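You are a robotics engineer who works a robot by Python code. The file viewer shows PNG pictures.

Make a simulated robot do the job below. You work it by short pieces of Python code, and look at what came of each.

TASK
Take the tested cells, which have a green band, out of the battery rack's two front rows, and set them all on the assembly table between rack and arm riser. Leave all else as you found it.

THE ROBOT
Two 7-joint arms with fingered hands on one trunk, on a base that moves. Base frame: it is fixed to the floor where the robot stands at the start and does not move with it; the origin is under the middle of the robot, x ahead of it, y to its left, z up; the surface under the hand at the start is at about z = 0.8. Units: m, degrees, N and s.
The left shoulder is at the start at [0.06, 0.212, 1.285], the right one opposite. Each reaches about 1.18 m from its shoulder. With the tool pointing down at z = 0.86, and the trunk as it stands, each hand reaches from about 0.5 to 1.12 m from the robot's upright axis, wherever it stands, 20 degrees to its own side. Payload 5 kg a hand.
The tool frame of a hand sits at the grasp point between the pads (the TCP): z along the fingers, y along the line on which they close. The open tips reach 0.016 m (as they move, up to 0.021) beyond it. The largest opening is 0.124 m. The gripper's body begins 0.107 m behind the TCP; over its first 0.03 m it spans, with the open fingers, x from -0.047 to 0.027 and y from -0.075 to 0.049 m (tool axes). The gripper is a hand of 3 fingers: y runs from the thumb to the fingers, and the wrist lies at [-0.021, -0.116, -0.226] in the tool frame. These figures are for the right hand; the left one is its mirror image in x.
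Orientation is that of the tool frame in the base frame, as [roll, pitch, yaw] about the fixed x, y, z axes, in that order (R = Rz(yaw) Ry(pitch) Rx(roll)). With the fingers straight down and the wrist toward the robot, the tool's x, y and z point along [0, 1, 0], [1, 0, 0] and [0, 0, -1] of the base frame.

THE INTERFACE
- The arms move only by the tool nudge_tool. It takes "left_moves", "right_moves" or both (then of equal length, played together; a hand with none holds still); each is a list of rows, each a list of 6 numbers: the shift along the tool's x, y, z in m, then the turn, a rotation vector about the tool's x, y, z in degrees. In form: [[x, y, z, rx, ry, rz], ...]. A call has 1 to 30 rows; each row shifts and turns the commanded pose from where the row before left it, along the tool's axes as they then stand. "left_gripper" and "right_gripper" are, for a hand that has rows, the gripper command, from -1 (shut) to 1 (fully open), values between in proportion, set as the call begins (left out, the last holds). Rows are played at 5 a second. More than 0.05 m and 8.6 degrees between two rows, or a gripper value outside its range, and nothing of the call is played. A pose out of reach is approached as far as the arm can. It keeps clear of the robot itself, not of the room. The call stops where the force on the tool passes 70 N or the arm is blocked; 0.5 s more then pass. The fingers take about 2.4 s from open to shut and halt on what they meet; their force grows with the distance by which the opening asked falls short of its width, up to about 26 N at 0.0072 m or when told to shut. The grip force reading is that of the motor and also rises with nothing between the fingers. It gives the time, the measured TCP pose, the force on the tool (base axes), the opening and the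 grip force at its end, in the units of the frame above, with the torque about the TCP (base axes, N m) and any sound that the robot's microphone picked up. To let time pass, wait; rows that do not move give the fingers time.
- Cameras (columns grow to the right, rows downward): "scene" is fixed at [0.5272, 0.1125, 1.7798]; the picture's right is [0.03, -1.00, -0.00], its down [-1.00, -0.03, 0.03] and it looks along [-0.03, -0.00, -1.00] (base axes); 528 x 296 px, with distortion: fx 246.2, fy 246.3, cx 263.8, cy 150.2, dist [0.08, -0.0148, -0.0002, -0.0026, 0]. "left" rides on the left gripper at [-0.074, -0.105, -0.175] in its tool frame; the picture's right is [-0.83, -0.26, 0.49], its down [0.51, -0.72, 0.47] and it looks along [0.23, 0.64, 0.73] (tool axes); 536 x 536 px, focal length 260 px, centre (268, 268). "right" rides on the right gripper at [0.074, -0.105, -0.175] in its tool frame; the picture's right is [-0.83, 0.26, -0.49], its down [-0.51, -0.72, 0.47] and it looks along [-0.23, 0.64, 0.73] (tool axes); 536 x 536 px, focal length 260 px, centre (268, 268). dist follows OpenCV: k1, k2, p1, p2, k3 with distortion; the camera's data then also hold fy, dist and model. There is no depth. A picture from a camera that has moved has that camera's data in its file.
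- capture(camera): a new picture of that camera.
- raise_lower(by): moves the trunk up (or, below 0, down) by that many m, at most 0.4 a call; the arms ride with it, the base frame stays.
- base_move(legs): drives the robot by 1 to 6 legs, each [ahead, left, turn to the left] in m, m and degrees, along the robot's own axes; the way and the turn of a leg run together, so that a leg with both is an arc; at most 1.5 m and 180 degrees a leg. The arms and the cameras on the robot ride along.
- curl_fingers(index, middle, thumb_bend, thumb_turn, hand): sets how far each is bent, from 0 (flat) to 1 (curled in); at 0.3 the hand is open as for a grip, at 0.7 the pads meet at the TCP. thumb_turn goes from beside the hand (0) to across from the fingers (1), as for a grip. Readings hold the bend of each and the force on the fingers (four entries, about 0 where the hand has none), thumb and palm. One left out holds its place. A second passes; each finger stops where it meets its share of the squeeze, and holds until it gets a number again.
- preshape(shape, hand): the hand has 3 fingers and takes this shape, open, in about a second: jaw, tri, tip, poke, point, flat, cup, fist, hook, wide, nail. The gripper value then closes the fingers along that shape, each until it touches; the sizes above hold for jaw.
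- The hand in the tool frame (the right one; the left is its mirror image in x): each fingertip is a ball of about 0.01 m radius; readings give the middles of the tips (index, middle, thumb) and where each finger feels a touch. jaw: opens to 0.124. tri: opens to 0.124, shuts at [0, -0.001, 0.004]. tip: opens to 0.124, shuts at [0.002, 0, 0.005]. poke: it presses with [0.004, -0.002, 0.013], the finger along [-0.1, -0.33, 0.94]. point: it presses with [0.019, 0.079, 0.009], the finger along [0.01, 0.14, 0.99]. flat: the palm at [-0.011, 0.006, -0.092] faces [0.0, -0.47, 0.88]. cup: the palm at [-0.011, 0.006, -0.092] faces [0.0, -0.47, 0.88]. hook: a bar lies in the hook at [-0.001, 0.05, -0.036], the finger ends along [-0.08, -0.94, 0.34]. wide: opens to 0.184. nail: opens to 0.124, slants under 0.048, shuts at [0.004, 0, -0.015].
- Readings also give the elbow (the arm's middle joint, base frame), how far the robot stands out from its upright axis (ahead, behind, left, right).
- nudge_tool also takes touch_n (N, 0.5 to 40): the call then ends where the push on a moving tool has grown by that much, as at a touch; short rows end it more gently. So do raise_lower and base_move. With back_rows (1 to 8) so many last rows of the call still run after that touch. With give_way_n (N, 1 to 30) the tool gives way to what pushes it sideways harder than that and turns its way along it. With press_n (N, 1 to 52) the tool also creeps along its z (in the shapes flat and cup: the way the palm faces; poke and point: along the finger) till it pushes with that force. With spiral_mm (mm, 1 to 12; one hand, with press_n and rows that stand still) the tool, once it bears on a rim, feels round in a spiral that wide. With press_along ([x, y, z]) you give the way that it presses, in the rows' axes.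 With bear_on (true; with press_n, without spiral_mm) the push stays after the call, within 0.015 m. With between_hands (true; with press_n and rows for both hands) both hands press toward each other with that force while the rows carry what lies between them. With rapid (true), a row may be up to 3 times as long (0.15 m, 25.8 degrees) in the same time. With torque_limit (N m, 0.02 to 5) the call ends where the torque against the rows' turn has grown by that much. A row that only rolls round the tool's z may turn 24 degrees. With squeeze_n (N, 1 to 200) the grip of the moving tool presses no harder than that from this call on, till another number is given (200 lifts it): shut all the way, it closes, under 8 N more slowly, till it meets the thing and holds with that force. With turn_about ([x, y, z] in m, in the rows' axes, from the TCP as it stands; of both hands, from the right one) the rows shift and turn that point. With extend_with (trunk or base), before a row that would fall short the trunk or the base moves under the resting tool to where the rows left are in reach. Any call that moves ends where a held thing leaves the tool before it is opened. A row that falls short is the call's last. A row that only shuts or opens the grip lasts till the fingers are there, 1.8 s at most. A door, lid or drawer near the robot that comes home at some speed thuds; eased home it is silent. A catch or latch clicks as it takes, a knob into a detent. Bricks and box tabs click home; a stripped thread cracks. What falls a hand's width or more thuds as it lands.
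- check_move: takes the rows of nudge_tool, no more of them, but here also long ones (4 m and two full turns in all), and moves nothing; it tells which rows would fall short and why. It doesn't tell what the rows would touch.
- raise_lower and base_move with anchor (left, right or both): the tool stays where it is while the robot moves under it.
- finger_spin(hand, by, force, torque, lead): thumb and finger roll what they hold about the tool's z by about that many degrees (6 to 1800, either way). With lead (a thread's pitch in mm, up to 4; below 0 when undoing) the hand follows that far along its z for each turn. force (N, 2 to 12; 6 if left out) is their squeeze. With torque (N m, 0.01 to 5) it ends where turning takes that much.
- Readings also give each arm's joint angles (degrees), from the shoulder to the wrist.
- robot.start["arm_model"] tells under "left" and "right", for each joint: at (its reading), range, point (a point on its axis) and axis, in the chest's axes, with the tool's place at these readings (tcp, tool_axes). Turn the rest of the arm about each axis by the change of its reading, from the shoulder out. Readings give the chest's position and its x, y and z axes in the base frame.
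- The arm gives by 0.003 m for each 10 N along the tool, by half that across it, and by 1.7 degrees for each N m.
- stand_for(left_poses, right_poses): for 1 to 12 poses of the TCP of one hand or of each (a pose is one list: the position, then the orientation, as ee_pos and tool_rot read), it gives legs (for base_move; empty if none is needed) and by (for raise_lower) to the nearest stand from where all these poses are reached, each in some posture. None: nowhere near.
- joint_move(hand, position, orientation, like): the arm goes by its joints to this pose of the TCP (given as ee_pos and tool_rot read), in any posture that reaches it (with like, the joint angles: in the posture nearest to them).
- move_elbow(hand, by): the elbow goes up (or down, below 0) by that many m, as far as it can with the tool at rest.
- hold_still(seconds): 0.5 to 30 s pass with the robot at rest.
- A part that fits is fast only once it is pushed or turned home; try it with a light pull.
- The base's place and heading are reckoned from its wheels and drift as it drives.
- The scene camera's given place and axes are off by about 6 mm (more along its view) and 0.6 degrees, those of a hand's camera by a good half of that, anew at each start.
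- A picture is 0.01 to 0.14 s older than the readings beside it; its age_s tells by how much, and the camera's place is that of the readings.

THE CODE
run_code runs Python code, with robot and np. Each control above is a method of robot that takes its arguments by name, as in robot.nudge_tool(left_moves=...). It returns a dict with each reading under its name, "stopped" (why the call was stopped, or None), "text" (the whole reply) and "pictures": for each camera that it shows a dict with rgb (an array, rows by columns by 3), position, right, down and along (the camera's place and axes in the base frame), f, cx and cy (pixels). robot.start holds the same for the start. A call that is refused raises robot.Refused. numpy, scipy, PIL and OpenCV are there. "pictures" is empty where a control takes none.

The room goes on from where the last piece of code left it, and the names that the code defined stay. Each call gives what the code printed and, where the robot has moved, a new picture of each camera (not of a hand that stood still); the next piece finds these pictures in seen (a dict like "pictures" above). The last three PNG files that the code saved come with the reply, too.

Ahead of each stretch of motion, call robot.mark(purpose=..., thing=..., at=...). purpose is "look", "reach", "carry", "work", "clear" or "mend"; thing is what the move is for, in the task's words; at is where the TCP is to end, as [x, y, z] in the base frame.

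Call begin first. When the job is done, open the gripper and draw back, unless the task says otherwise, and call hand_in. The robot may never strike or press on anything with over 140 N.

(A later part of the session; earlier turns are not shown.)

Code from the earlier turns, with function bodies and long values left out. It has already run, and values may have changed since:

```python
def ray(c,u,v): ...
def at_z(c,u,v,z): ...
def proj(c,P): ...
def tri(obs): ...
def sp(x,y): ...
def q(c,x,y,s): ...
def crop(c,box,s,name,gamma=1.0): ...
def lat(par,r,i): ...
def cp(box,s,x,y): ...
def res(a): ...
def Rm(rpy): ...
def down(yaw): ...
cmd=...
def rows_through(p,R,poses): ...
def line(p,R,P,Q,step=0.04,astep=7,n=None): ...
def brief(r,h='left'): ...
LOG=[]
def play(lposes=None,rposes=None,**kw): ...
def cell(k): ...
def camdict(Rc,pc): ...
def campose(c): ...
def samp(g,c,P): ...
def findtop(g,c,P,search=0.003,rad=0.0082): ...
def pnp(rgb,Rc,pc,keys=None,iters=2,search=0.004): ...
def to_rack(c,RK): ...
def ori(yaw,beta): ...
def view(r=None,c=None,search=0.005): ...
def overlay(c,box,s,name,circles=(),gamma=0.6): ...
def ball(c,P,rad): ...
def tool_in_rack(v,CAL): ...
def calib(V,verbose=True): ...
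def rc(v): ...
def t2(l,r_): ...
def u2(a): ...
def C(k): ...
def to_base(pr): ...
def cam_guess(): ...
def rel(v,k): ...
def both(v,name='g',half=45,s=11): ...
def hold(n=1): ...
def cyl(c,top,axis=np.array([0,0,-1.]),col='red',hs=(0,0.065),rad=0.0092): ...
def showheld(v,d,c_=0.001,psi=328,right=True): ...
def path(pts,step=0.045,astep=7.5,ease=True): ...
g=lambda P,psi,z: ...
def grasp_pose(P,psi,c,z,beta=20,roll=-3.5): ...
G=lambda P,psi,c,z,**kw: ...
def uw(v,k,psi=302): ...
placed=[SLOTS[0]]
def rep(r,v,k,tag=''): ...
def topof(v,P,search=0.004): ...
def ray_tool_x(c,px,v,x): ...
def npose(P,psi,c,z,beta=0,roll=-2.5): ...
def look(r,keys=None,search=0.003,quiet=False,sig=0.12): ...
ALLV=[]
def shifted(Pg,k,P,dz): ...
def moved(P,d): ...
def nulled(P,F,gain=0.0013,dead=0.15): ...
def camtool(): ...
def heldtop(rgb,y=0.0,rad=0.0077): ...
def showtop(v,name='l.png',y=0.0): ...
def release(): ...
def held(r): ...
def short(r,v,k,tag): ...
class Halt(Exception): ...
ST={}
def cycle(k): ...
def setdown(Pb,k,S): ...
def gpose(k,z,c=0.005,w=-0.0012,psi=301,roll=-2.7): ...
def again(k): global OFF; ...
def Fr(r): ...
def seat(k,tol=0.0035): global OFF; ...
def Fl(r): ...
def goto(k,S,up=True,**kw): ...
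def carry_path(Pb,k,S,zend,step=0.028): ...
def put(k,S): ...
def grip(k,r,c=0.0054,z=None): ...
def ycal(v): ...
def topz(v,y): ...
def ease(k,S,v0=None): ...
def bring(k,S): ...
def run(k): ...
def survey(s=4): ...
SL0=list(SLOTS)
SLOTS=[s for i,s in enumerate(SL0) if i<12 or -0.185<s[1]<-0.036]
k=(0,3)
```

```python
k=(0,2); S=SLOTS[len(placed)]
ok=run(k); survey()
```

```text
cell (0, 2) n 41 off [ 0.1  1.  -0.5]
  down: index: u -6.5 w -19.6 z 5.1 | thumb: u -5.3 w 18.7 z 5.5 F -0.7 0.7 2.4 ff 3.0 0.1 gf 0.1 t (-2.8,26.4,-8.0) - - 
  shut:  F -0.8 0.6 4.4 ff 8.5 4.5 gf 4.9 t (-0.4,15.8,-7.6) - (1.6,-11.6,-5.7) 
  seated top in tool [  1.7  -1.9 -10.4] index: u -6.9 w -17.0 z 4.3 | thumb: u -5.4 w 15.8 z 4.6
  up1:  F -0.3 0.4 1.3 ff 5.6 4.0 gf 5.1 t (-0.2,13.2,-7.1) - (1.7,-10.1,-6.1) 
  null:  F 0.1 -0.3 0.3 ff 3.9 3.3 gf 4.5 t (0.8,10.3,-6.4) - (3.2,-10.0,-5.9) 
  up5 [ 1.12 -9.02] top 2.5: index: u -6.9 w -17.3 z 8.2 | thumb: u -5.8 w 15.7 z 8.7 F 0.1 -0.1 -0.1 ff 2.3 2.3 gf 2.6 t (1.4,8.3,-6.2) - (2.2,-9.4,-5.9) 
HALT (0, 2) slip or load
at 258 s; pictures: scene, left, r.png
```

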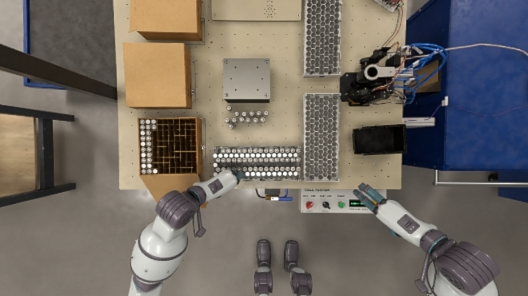

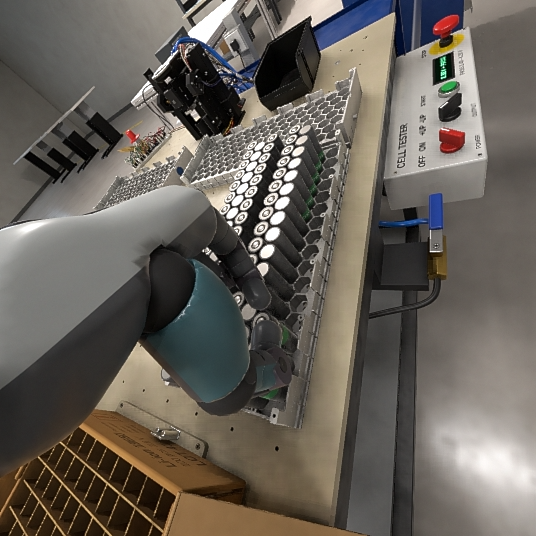

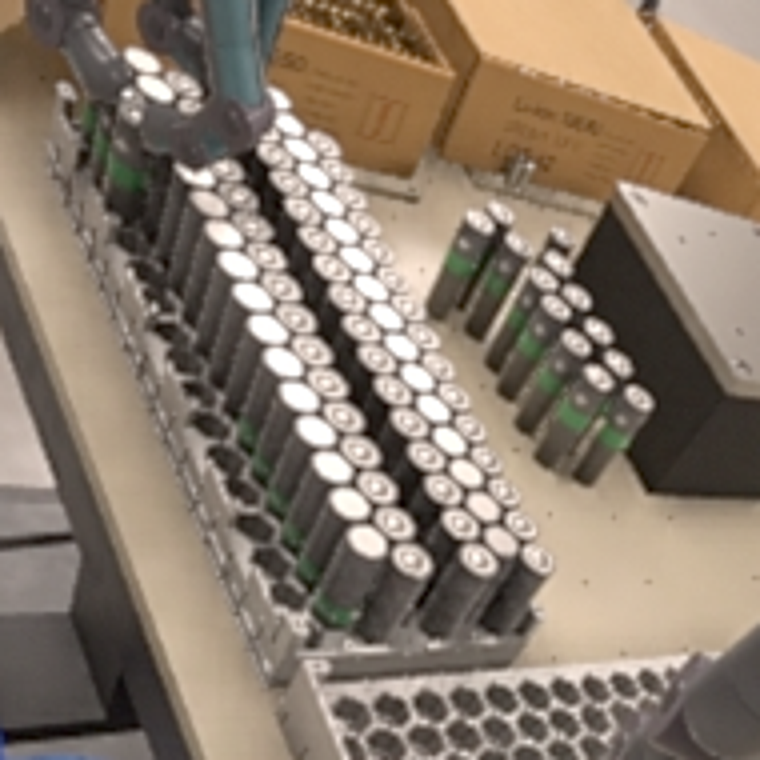

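```python
v=look(LOG[-1]); y=ST['y']; print(topz(v,y), heldtop(v['c']['rgb'],y), heldtop(v['c']['rgb'],-0.001))
showtop(v,'l.png',y)
```

```text
view n 40 err 0.15 cmd-true mm [-0.4  1.5  0.6] rot [0.09 0.03 0.04]
(array([ 1.26, -8.86]), np.float64(0.0023652608053940875)) (array([ 1.26, -8.86]), np.float64(8.7)) (array([ 1.73, -7.68]), np.float64(8.7))
at 258 s; pictures: l.png
```

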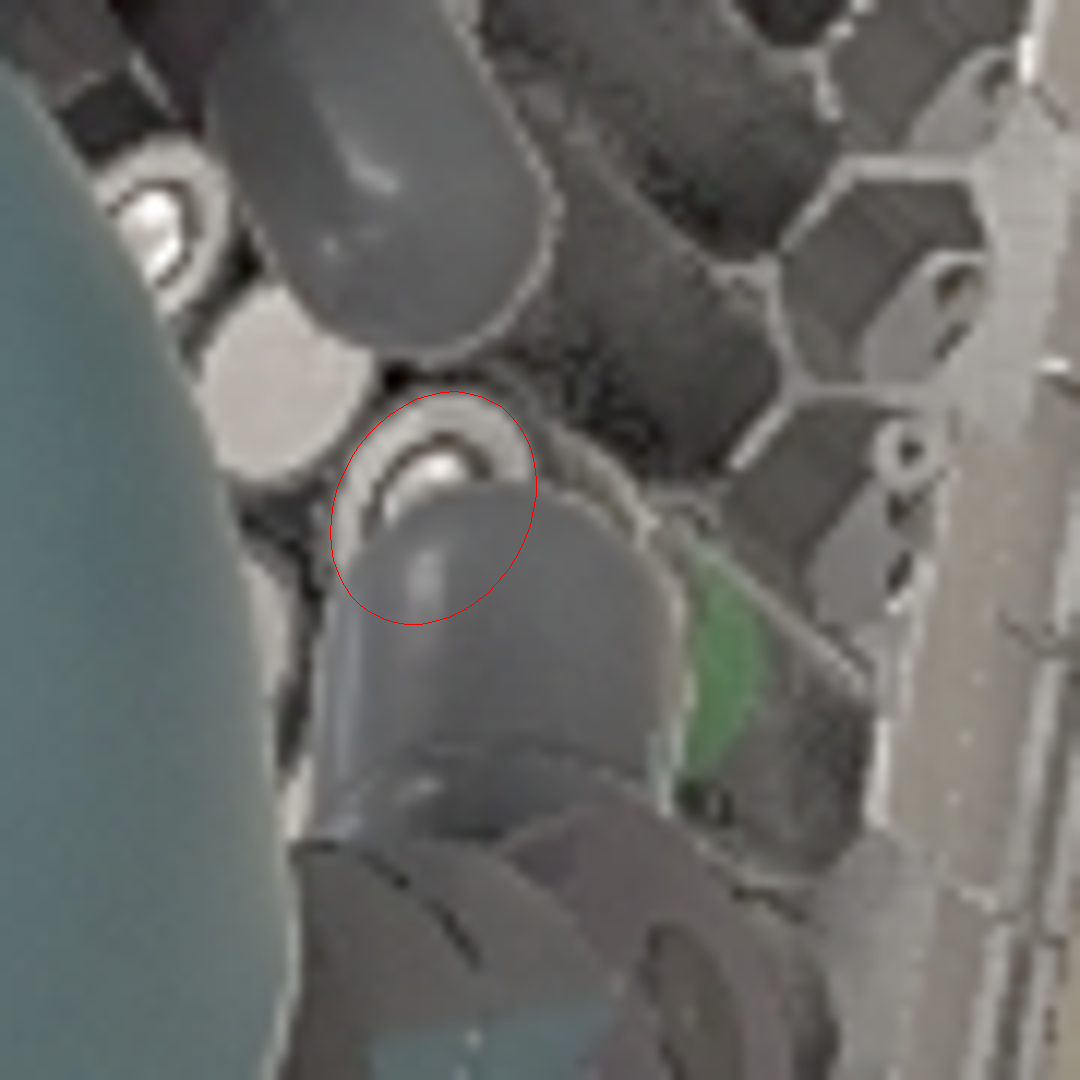

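```python
robot.mark(purpose="mend",thing="tested cell",at=ST['Pg'][0].round(4).tolist())
Pc=ST['Pc']; Pg=(np.array([Pc[0][0],Pc[0][1],ST['Pg'][0][2]+0.0004]),Pc[1]); ST['Pg']=Pg
r=play([moved(Pg,[0,0,0.002])]+[Pg]*3); v=look(r,quiet=True); short(r,v,k,'down'); print((ycal(v)*1e3).round(1), heldtop(v['c']['rgb'],0.0), v['pt'])
try:
    ease(k,S,v); print(heldtop(ST['v']['c']['rgb'],0.0),ST['v']['pt'])
except Halt as e: print('HALT',e)
```

```text
down: index: u -7.0 w -16.8 z 4.2 | thumb: u -5.7 w 15.4 z 4.4 F -0.0 0.5 3.3 ff 6.2 4.7 gf 4.4 t (-1.1,14.1,-7.2) - (2.4,-9.3,-6.2) 
[  1.5  -2.  -10.5] (array([ 2.99, -7.13]), np.float64(8.9)) [-0.00034711 -0.04247365 -0.01035285]
  seated top in tool [  1.5  -2.  -10.5] index: u -7.0 w -16.8 z 4.2 | thumb: u -5.7 w 15.4 z 4.4
  up1:  F 0.4 0.4 0.2 ff 4.5 4.5 gf 4.8 t (-0.6,9.3,-6.1) - (1.9,-10.1,-6.0) 
  up5 [ 1.38 -9.95] top 3.3: index: u -6.8 w -16.5 z 8.6 | thumb: u -6.6 w 15.9 z 8.1 F -0.0 0.3 -0.5 ff 2.9 3.1 gf 2.7 t (0.9,8.7,-7.4) - (2.0,-10.0,-5.1) 
(array([ 2.8 , -6.87]), np.float64(9.1)) [-0.00033068 -0.0423981  -0.0065435 ]
at 262 s; pictures: scene
```

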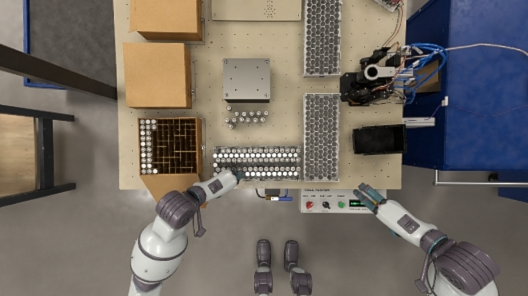

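```python
try:
    bring(k,S); put(k,S)
except Halt as e: print('HALT',e)
survey()
```

```text
over [ 1.66 -8.74] z 0.8591:  F -0.0 0.2 -0.4 ff 4.7 4.7 gf 5.1 t (0.7,8.0,-5.8) - (1.6,-10.0,-4.9)
at 268 s; pictures: scene, left, r.png
```

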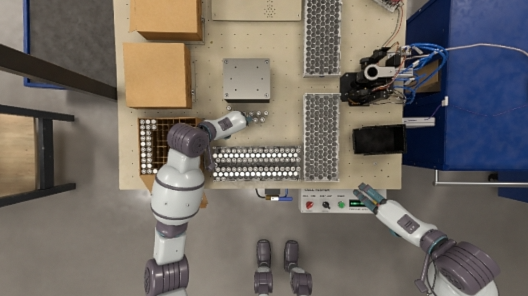

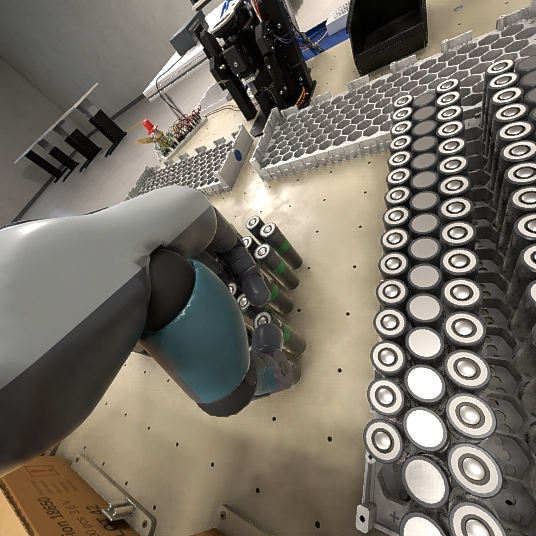

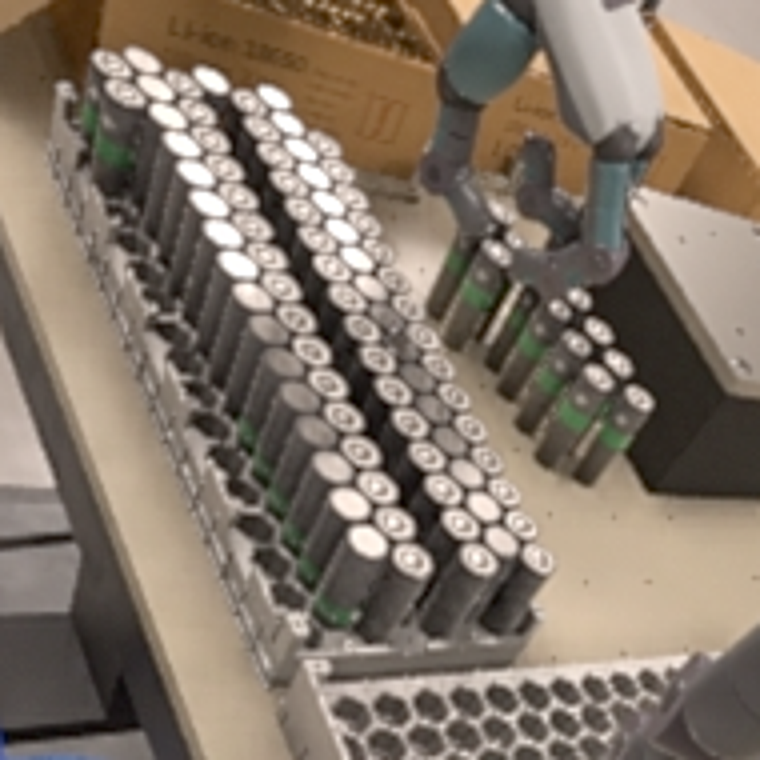

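```python
def carry_path(Pb,k,S,zend,step=0.028):
    ck=C(k); dirn=(S-ck)/np.linalg.norm(S-ck); z0=cmd['left'][0][2]-Pb[0][2]
    lead=[shifted(Pb,k,ck,z) for z in (0.006,0.0085,0.0115,0.0148,0.019) if z>z0+0.0015]
    save=cmd['left']
    if lead: cmd['left']=list(lead[-1])
    pts=[shifted(Pb,k,ck-0.0012*u2(30),0.045),shifted(Pb,k,ck,0.075),shifted(Pb,k,ck+0.02*dirn,0.086),shifted(Pb,k,S-0.022*dirn-0.005*u2(30),0.086),shifted(Pb,k,S-0.005*u2(30),0.072),shifted(Pb,k,S-0.002*u2(30),0.03),shifted(Pb,k,S,zend+0.006)]
    while True:
        ps=lead+path(pts,step=step)+[shifted(Pb,k,S,zend+0.002)]+[shifted(Pb,k,S,zend)]*3
        if len(ps)<=30: break
        step+=0.001
    cmd['left']=save
    return ps
k=(0,1); S=SLOTS[len(placed)]
ok=run(k); survey()
```

```text
cell (0, 1) n 45 off [-0.8  0.5  0.8]
  down: index: u -6.4 w -18.7 z 4.7 | thumb: u -5.3 w 18.9 z 5.7 F -0.3 0.3 1.4 ff 2.0 0.1 gf 0.1 t (-2.9,26.0,-6.7) - - 
  shut:  F -0.5 0.3 1.3 ff 6.2 4.6 gf 5.3 t (0.1,12.1,-7.3) - (3.0,-9.8,-5.5) 
  seated top in tool [  2.3  -2.1 -10.4] index: u -7.3 w -16.8 z 4.3 | thumb: u -5.2 w 16.5 z 4.5
  up1:  F -0.4 0.3 0.4 ff 5.6 4.6 gf 5.2 t (-0.2,11.0,-5.9) - (2.5,-9.9,-5.2) 
  up5 [ 2.53 -9.65] top 3.3: index: u -7.1 w -17.1 z 8.3 | thumb: u -5.0 w 16.2 z 8.6 F 0.0 -0.5 -0.6 ff 4.5 4.3 gf 5.2 t (1.0,7.8,-6.5) - (3.7,-9.9,-6.0) 
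  over [ 1.25 -9.76] z 0.8582:  F 0.5 -0.1 -0.3 ff 4.1 4.2 gf 4.6 t (-0.6,8.4,-6.3) - (0.2,-10.5,-5.1)
at 281 s; pictures: scene, left, r.png
```

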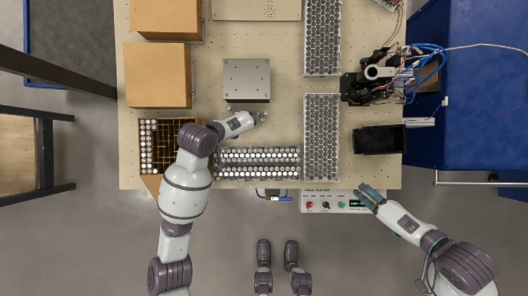

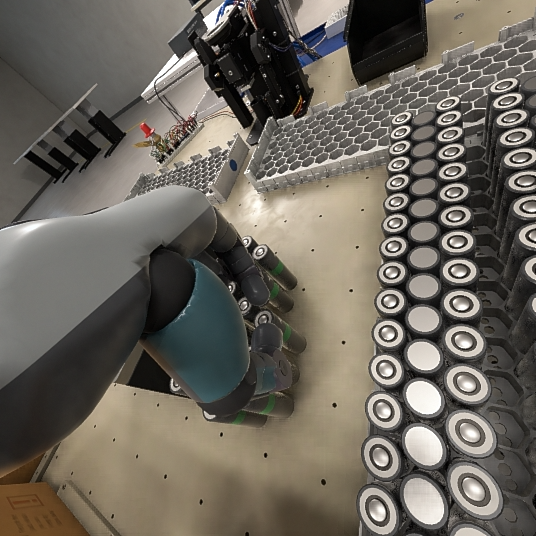

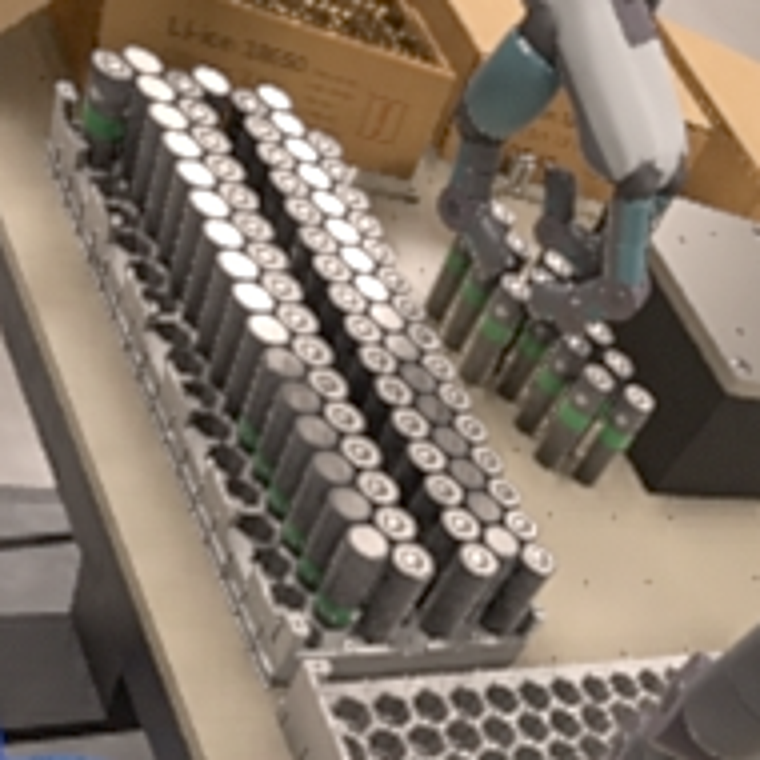

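```python
k=(0,0); S=SLOTS[len(placed)]
ok=run(k); survey(6)
```

```text
cell (0, 0) n 49 off [0.2 2.2 0.5]
  down: index: u -5.0 w -18.1 z 5.2 | thumb: u -4.1 w 18.7 z 6.1 F -0.7 -0.3 2.4 ff 2.4 0.0 gf 0.0 t (-2.7,25.9,-6.9) - - 
  shut:  F 0.6 0.8 2.7 ff 5.3 4.5 gf 5.2 t (0.1,12.1,-7.6) - (2.5,-10.1,-6.2) 
  seated top in tool [  0.7  -1.8 -10.9] index: u -5.5 w -17.8 z 4.4 | thumb: u -4.5 w 15.7 z 5.0
  up1:  F -0.2 0.3 0.1 ff 4.7 4.3 gf 5.4 t (-0.2,11.9,-7.0) - (3.0,-10.3,-6.1) 
  up5 [  0.55 -10.61] top 3.9: index: u -5.3 w -17.3 z 8.3 | thumb: u -4.5 w 15.6 z 9.2 F -0.0 0.1 -0.6 ff 3.8 4.0 gf 5.3 t (0.6,9.3,-6.5) - (1.3,-8.6,-5.8) 
  over [  0.4  -10.42] z 0.8574:  F 0.4 0.0 -0.1 ff 4.1 4.1 gf 4.7 t (0.7,8.9,-6.6) - (2.1,-9.3,-5.9)
at 294 s; pictures: scene, left, r.png
```

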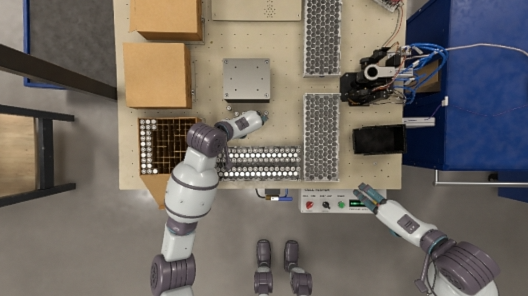

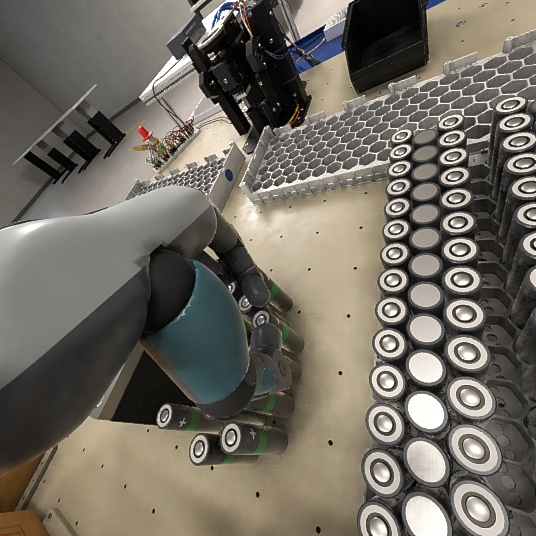

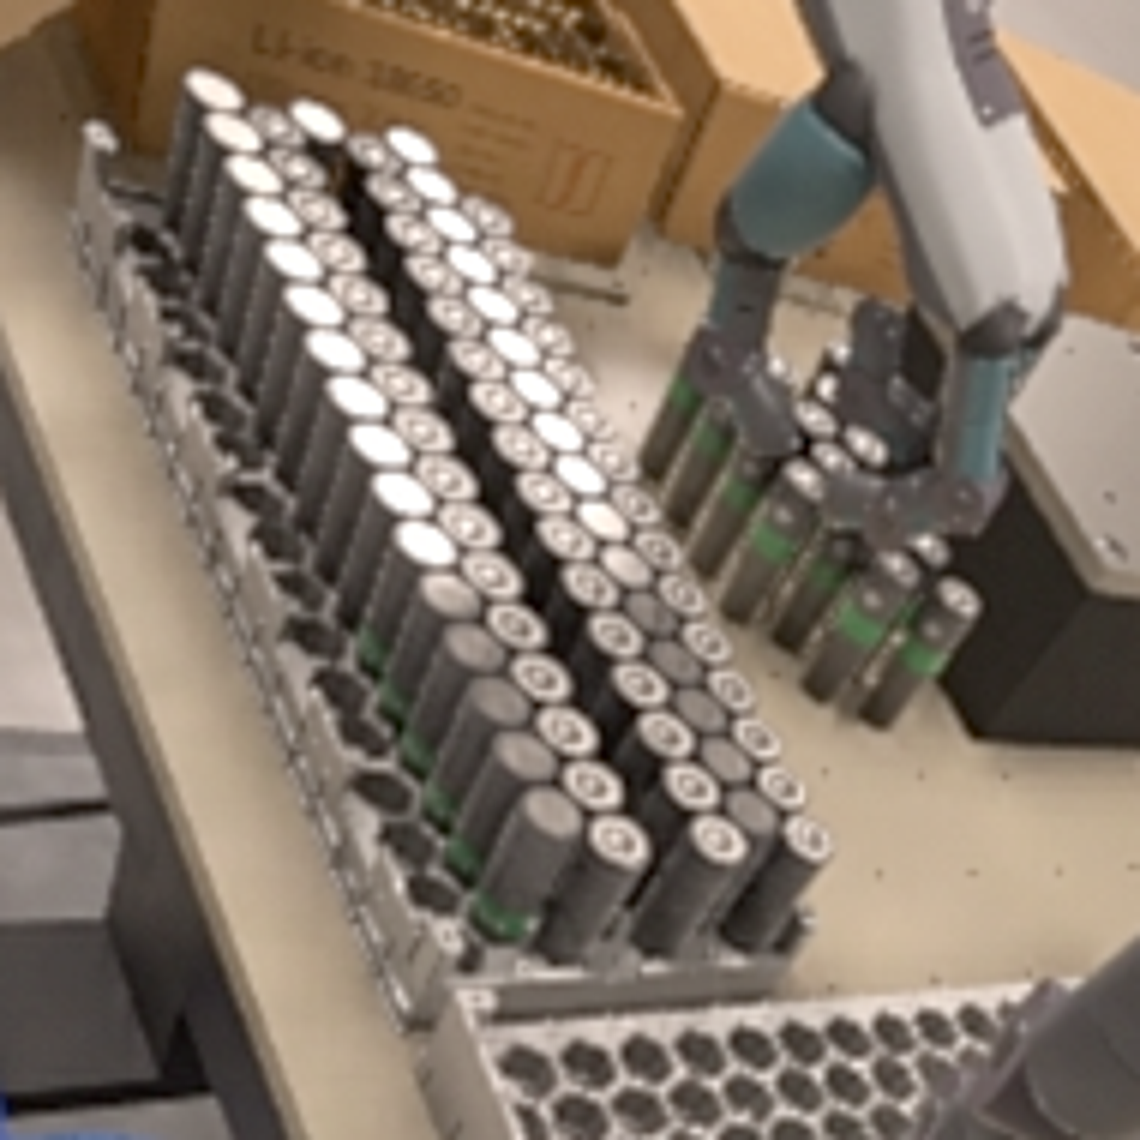

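```python
k=(1,15); S=SLOTS[len(placed)]
try:
    goto(k,placed[-1]); r,v=seat(k); r=grip(k,r)
    v=look(r,quiet=True); Q=ycal(v); print((Q*1e3).round(1),heldtop(v['c']['rgb'],Q[1]),uw(v,k)); showtop(v,'l.png',Q[1])
except Halt as e: print('HALT',e)
survey()
```

```text
cell (1, 15) n 17 off [0.8 1.5 0. ]
  down: index: u -5.8 w -20.3 z 3.9 | thumb: u -5.3 w 19.3 z 4.8 F -0.8 0.7 1.2 ff 0.4 1.4 gf 0.0 t - - (5.4,-18.8,-9.7) 
  shut:  F -1.9 0.4 3.7 ff 5.0 6.3 gf 4.9 t (0.1,8.2,-6.1) - (1.0,-11.2,-6.9) 
[  0.9  -2.2 -11.6] (array([  0.92, -11.27]), np.float64(6.8)) index: u -6.6 w -16.4 z 2.7 | thumb: u -3.6 w 14.9 z 3.7
at 299 s; pictures: scene, left, l.png, r.png
```

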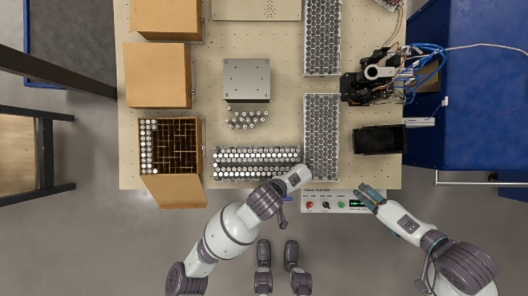

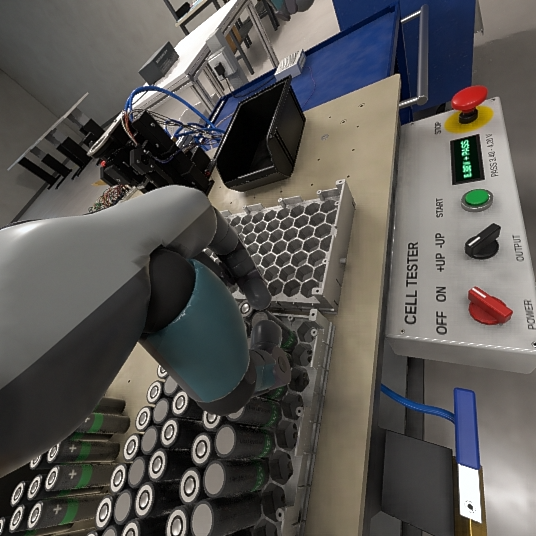

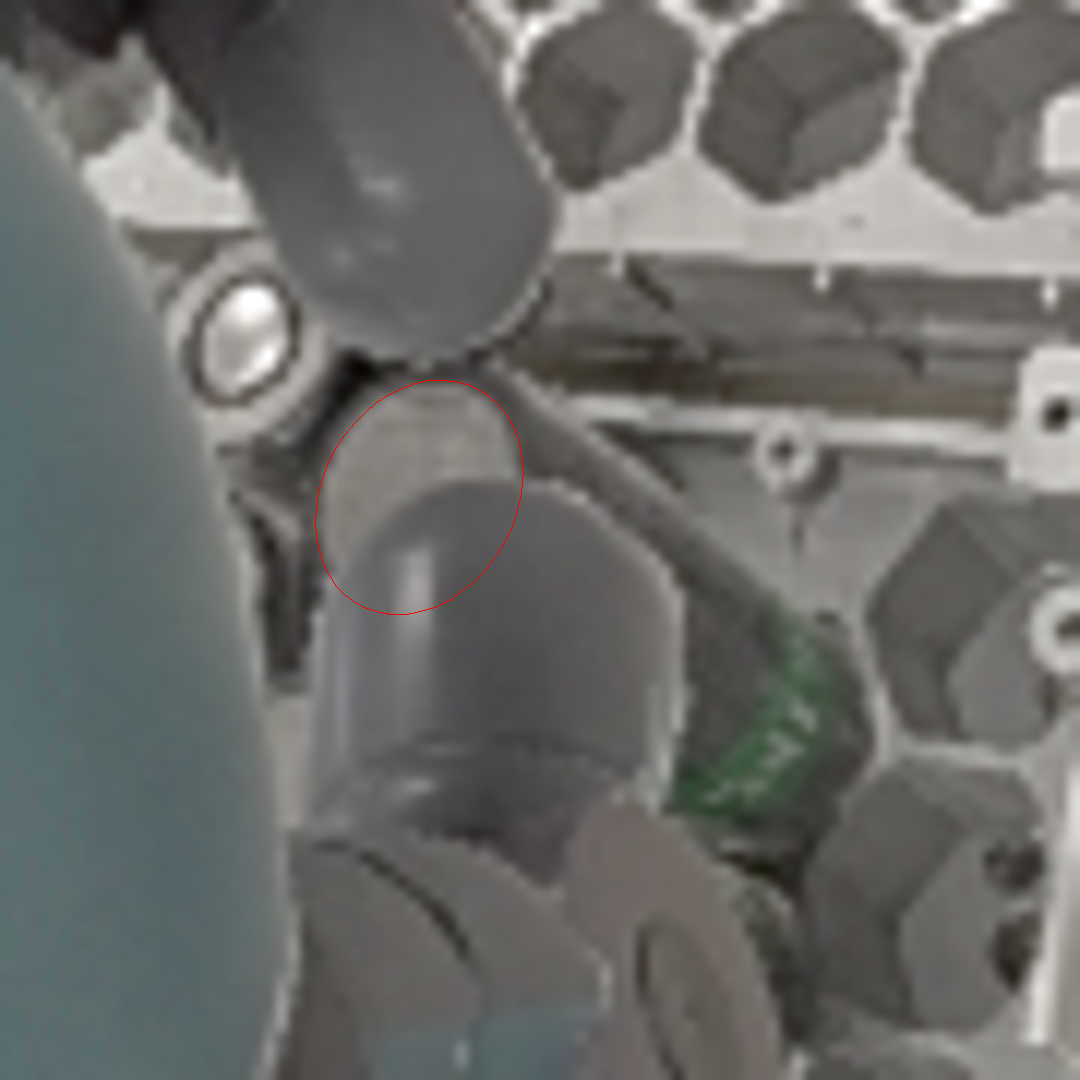

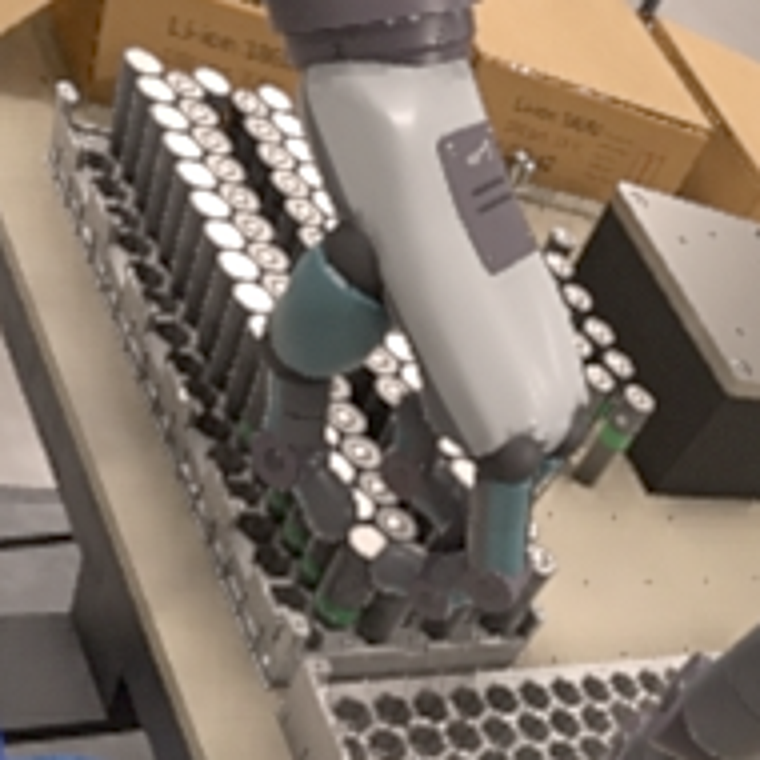

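```python
try:
    ease(k,S,v); bring(k,S)
    overlay(ST['over'],(200,250,340,400),7,'l.png',[])
except Halt as e: print('HALT',e)
survey(5)
```

```text
seated top in tool [  0.9  -2.2 -11.6] index: u -6.6 w -16.4 z 2.7 | thumb: u -3.6 w 14.9 z 3.7
  up1:  F 0.0 0.3 -0.5 ff 2.9 3.1 gf 3.5 t (1.3,8.5,-6.5) - (1.0,-9.5,-5.7) 
  up5 [ 1.65 -9.64] top 3.0: index: u -4.7 w -16.9 z 8.6 | thumb: u -5.4 w 15.4 z 8.7 F 0.0 -0.2 -0.3 ff 2.5 2.5 gf 2.6 t (0.5,8.5,-5.9) - (1.9,-9.6,-6.1) 
HALT slip or load
at 301 s; pictures: scene, left, r.png
```

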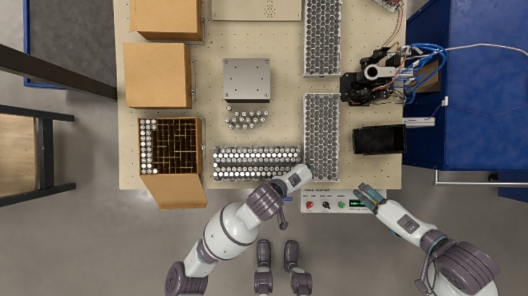

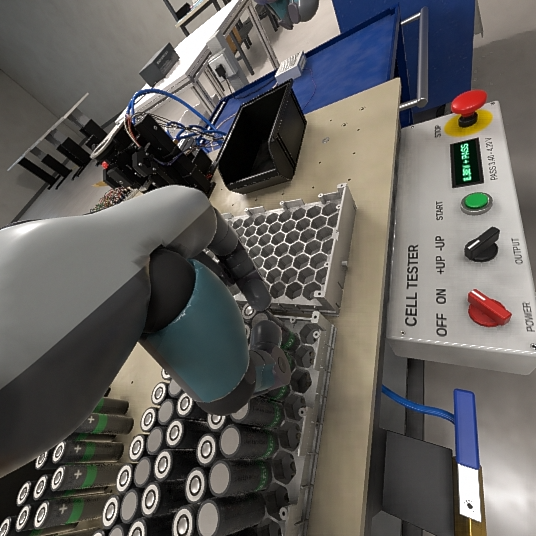

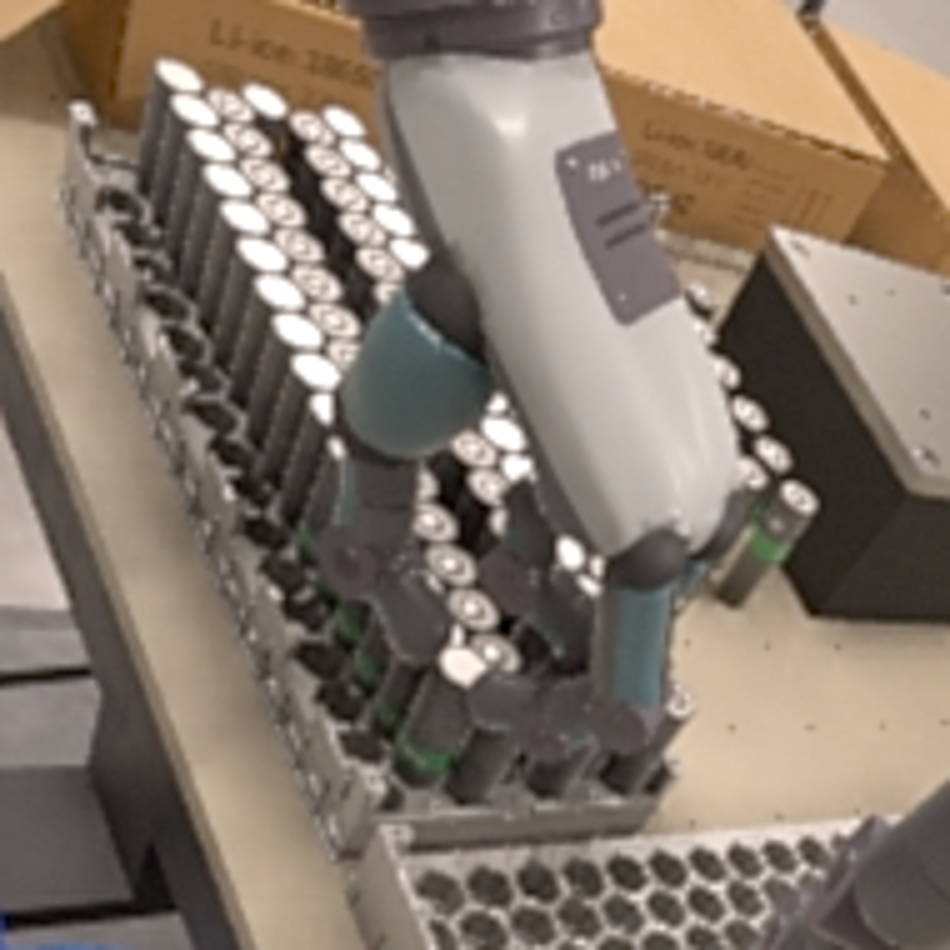

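```python
for i in range(3):
    v=look(LOG[-1],quiet=True); y=ST['y']; print(topz(v,y), heldtop(v['c']['rgb'],y), heldtop(v['c']['rgb'],0.0), (v['pt']*1e3).round(1))
print([ (a['pt']*1e3).round(1) for a in ALLV[-6:]])
showtop(v,'l.png',y)
```

```text
(array([ 1.64, -9.66]), np.float64(0.003014803143243802)) (array([ 1.64, -9.66]), np.float64(6.5)) (array([ 3.26, -6.3 ]), np.float64(6.5)) [  17.7 -289.5   -6.5]
(array([ 1.65, -9.65]), np.float64(0.0030246131627568035)) (array([ 1.65, -9.65]), np.float64(6.4)) (array([ 3.29, -6.27]), np.float64(6.4)) [  17.6 -289.5   -6.5]
(array([ 1.64, -9.65]), np.float64(0.00301817393151289)) (array([ 1.64, -9.65]), np.float64(6.6)) (array([ 3.23, -6.3 ]), np.float64(6.6)) [  17.6 -289.5   -6.5]
[array([  17.4, -289.5,  -10.9]), array([  17.7, -289.5,  -11.4]), array([  17.6, -289.5,   -6.5]), array([  17.7, -289.5,   -6.5]), array([  17.6, -289.5,   -6.5]), array([  17.6, -289.5,   -6.5])]
at 301 s; pictures: l.png
```

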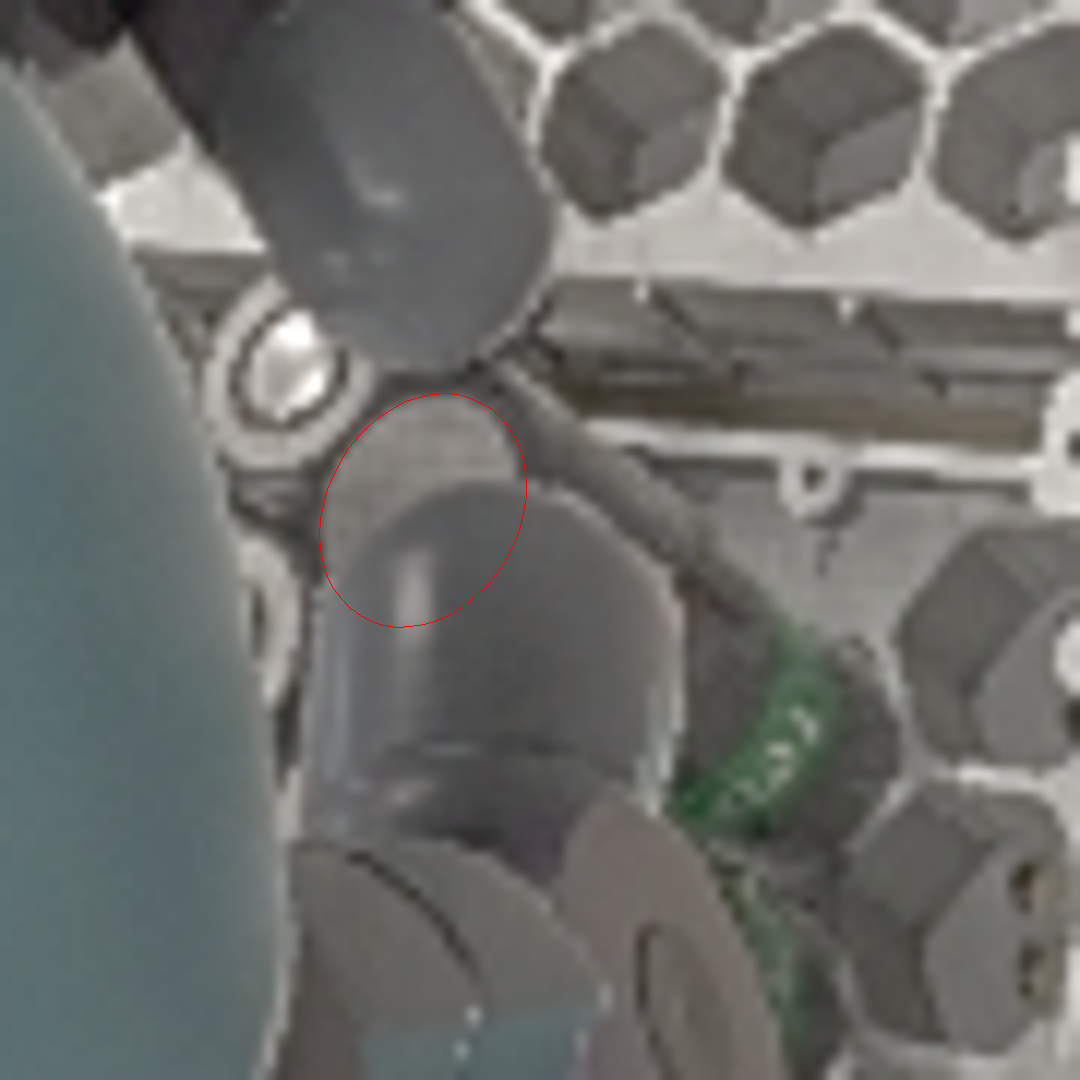

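```python
r=LOG[-1]; Pc=nulled(ST['Pc'],Fl(r),gain=0.0006,dead=0.25); top=0.0033
ST['Pb']=(np.array([Pc[0][0],Pc[0][1],Pc[0][2]-top]),Pc[1])
try:
    bring(k,S)
    overlay(ST['over'],(200,250,340,400),7,'l.png',[])
except Halt as e: print('HALT',e)
survey(5)
```

```text
over [ 1.85 -8.56] z 0.8585:  F 0.4 -0.1 -0.0 ff 3.8 3.8 gf 2.8 t (1.6,7.2,-6.3) - (2.3,-11.2,-6.7)
at 306 s; pictures: scene, left, l.png, r.png
```

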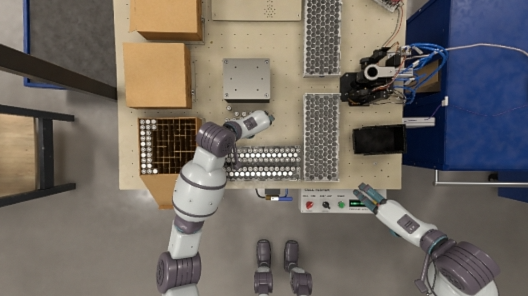

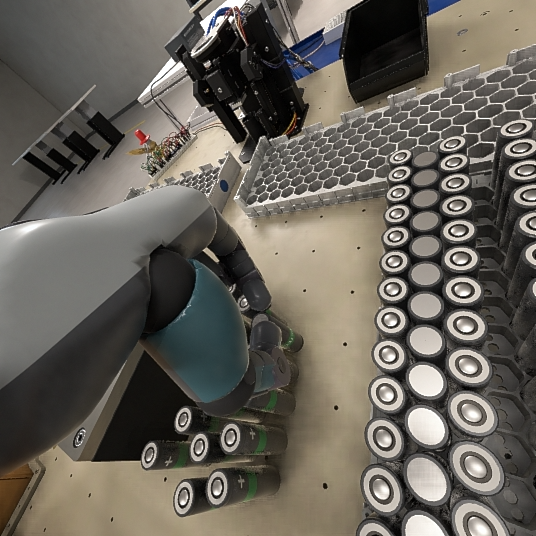

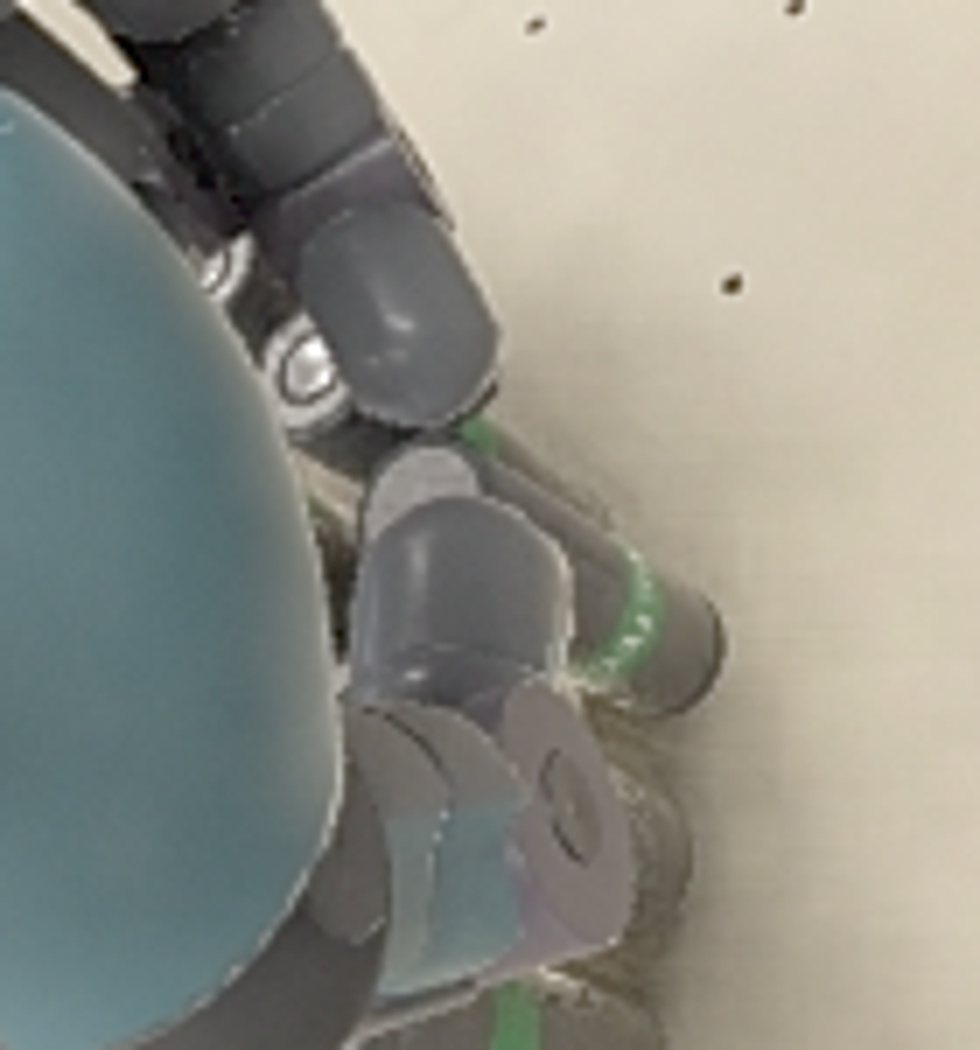

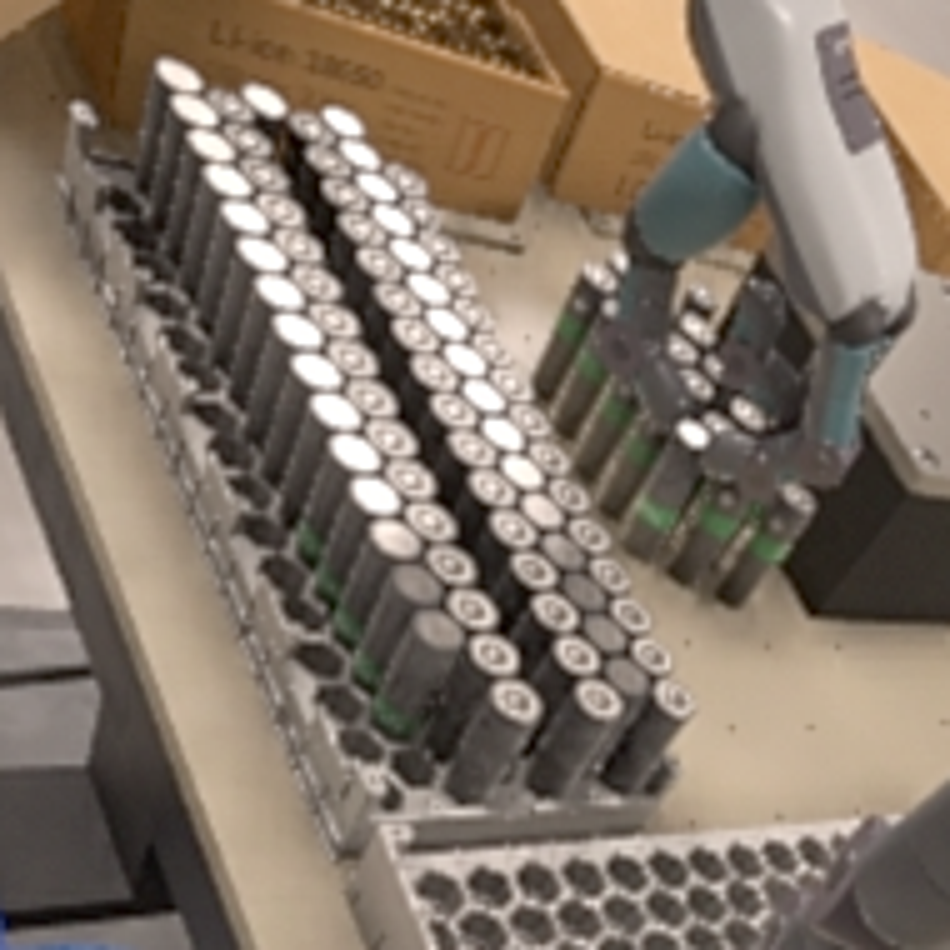

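```python
put(k,S); short(LOG[-1],None,k,'open')
c=robot.capture(camera='left')['pictures']['left']; overlay(c,(200,250,340,400),6,'l.png',[]); survey(5)
```

```text
open:  F 0.1 -0.3 0.0 ff 0.0 0.1 gf 0.1 t - - -
at 308 s; pictures: scene, left, l.png, r.png
```

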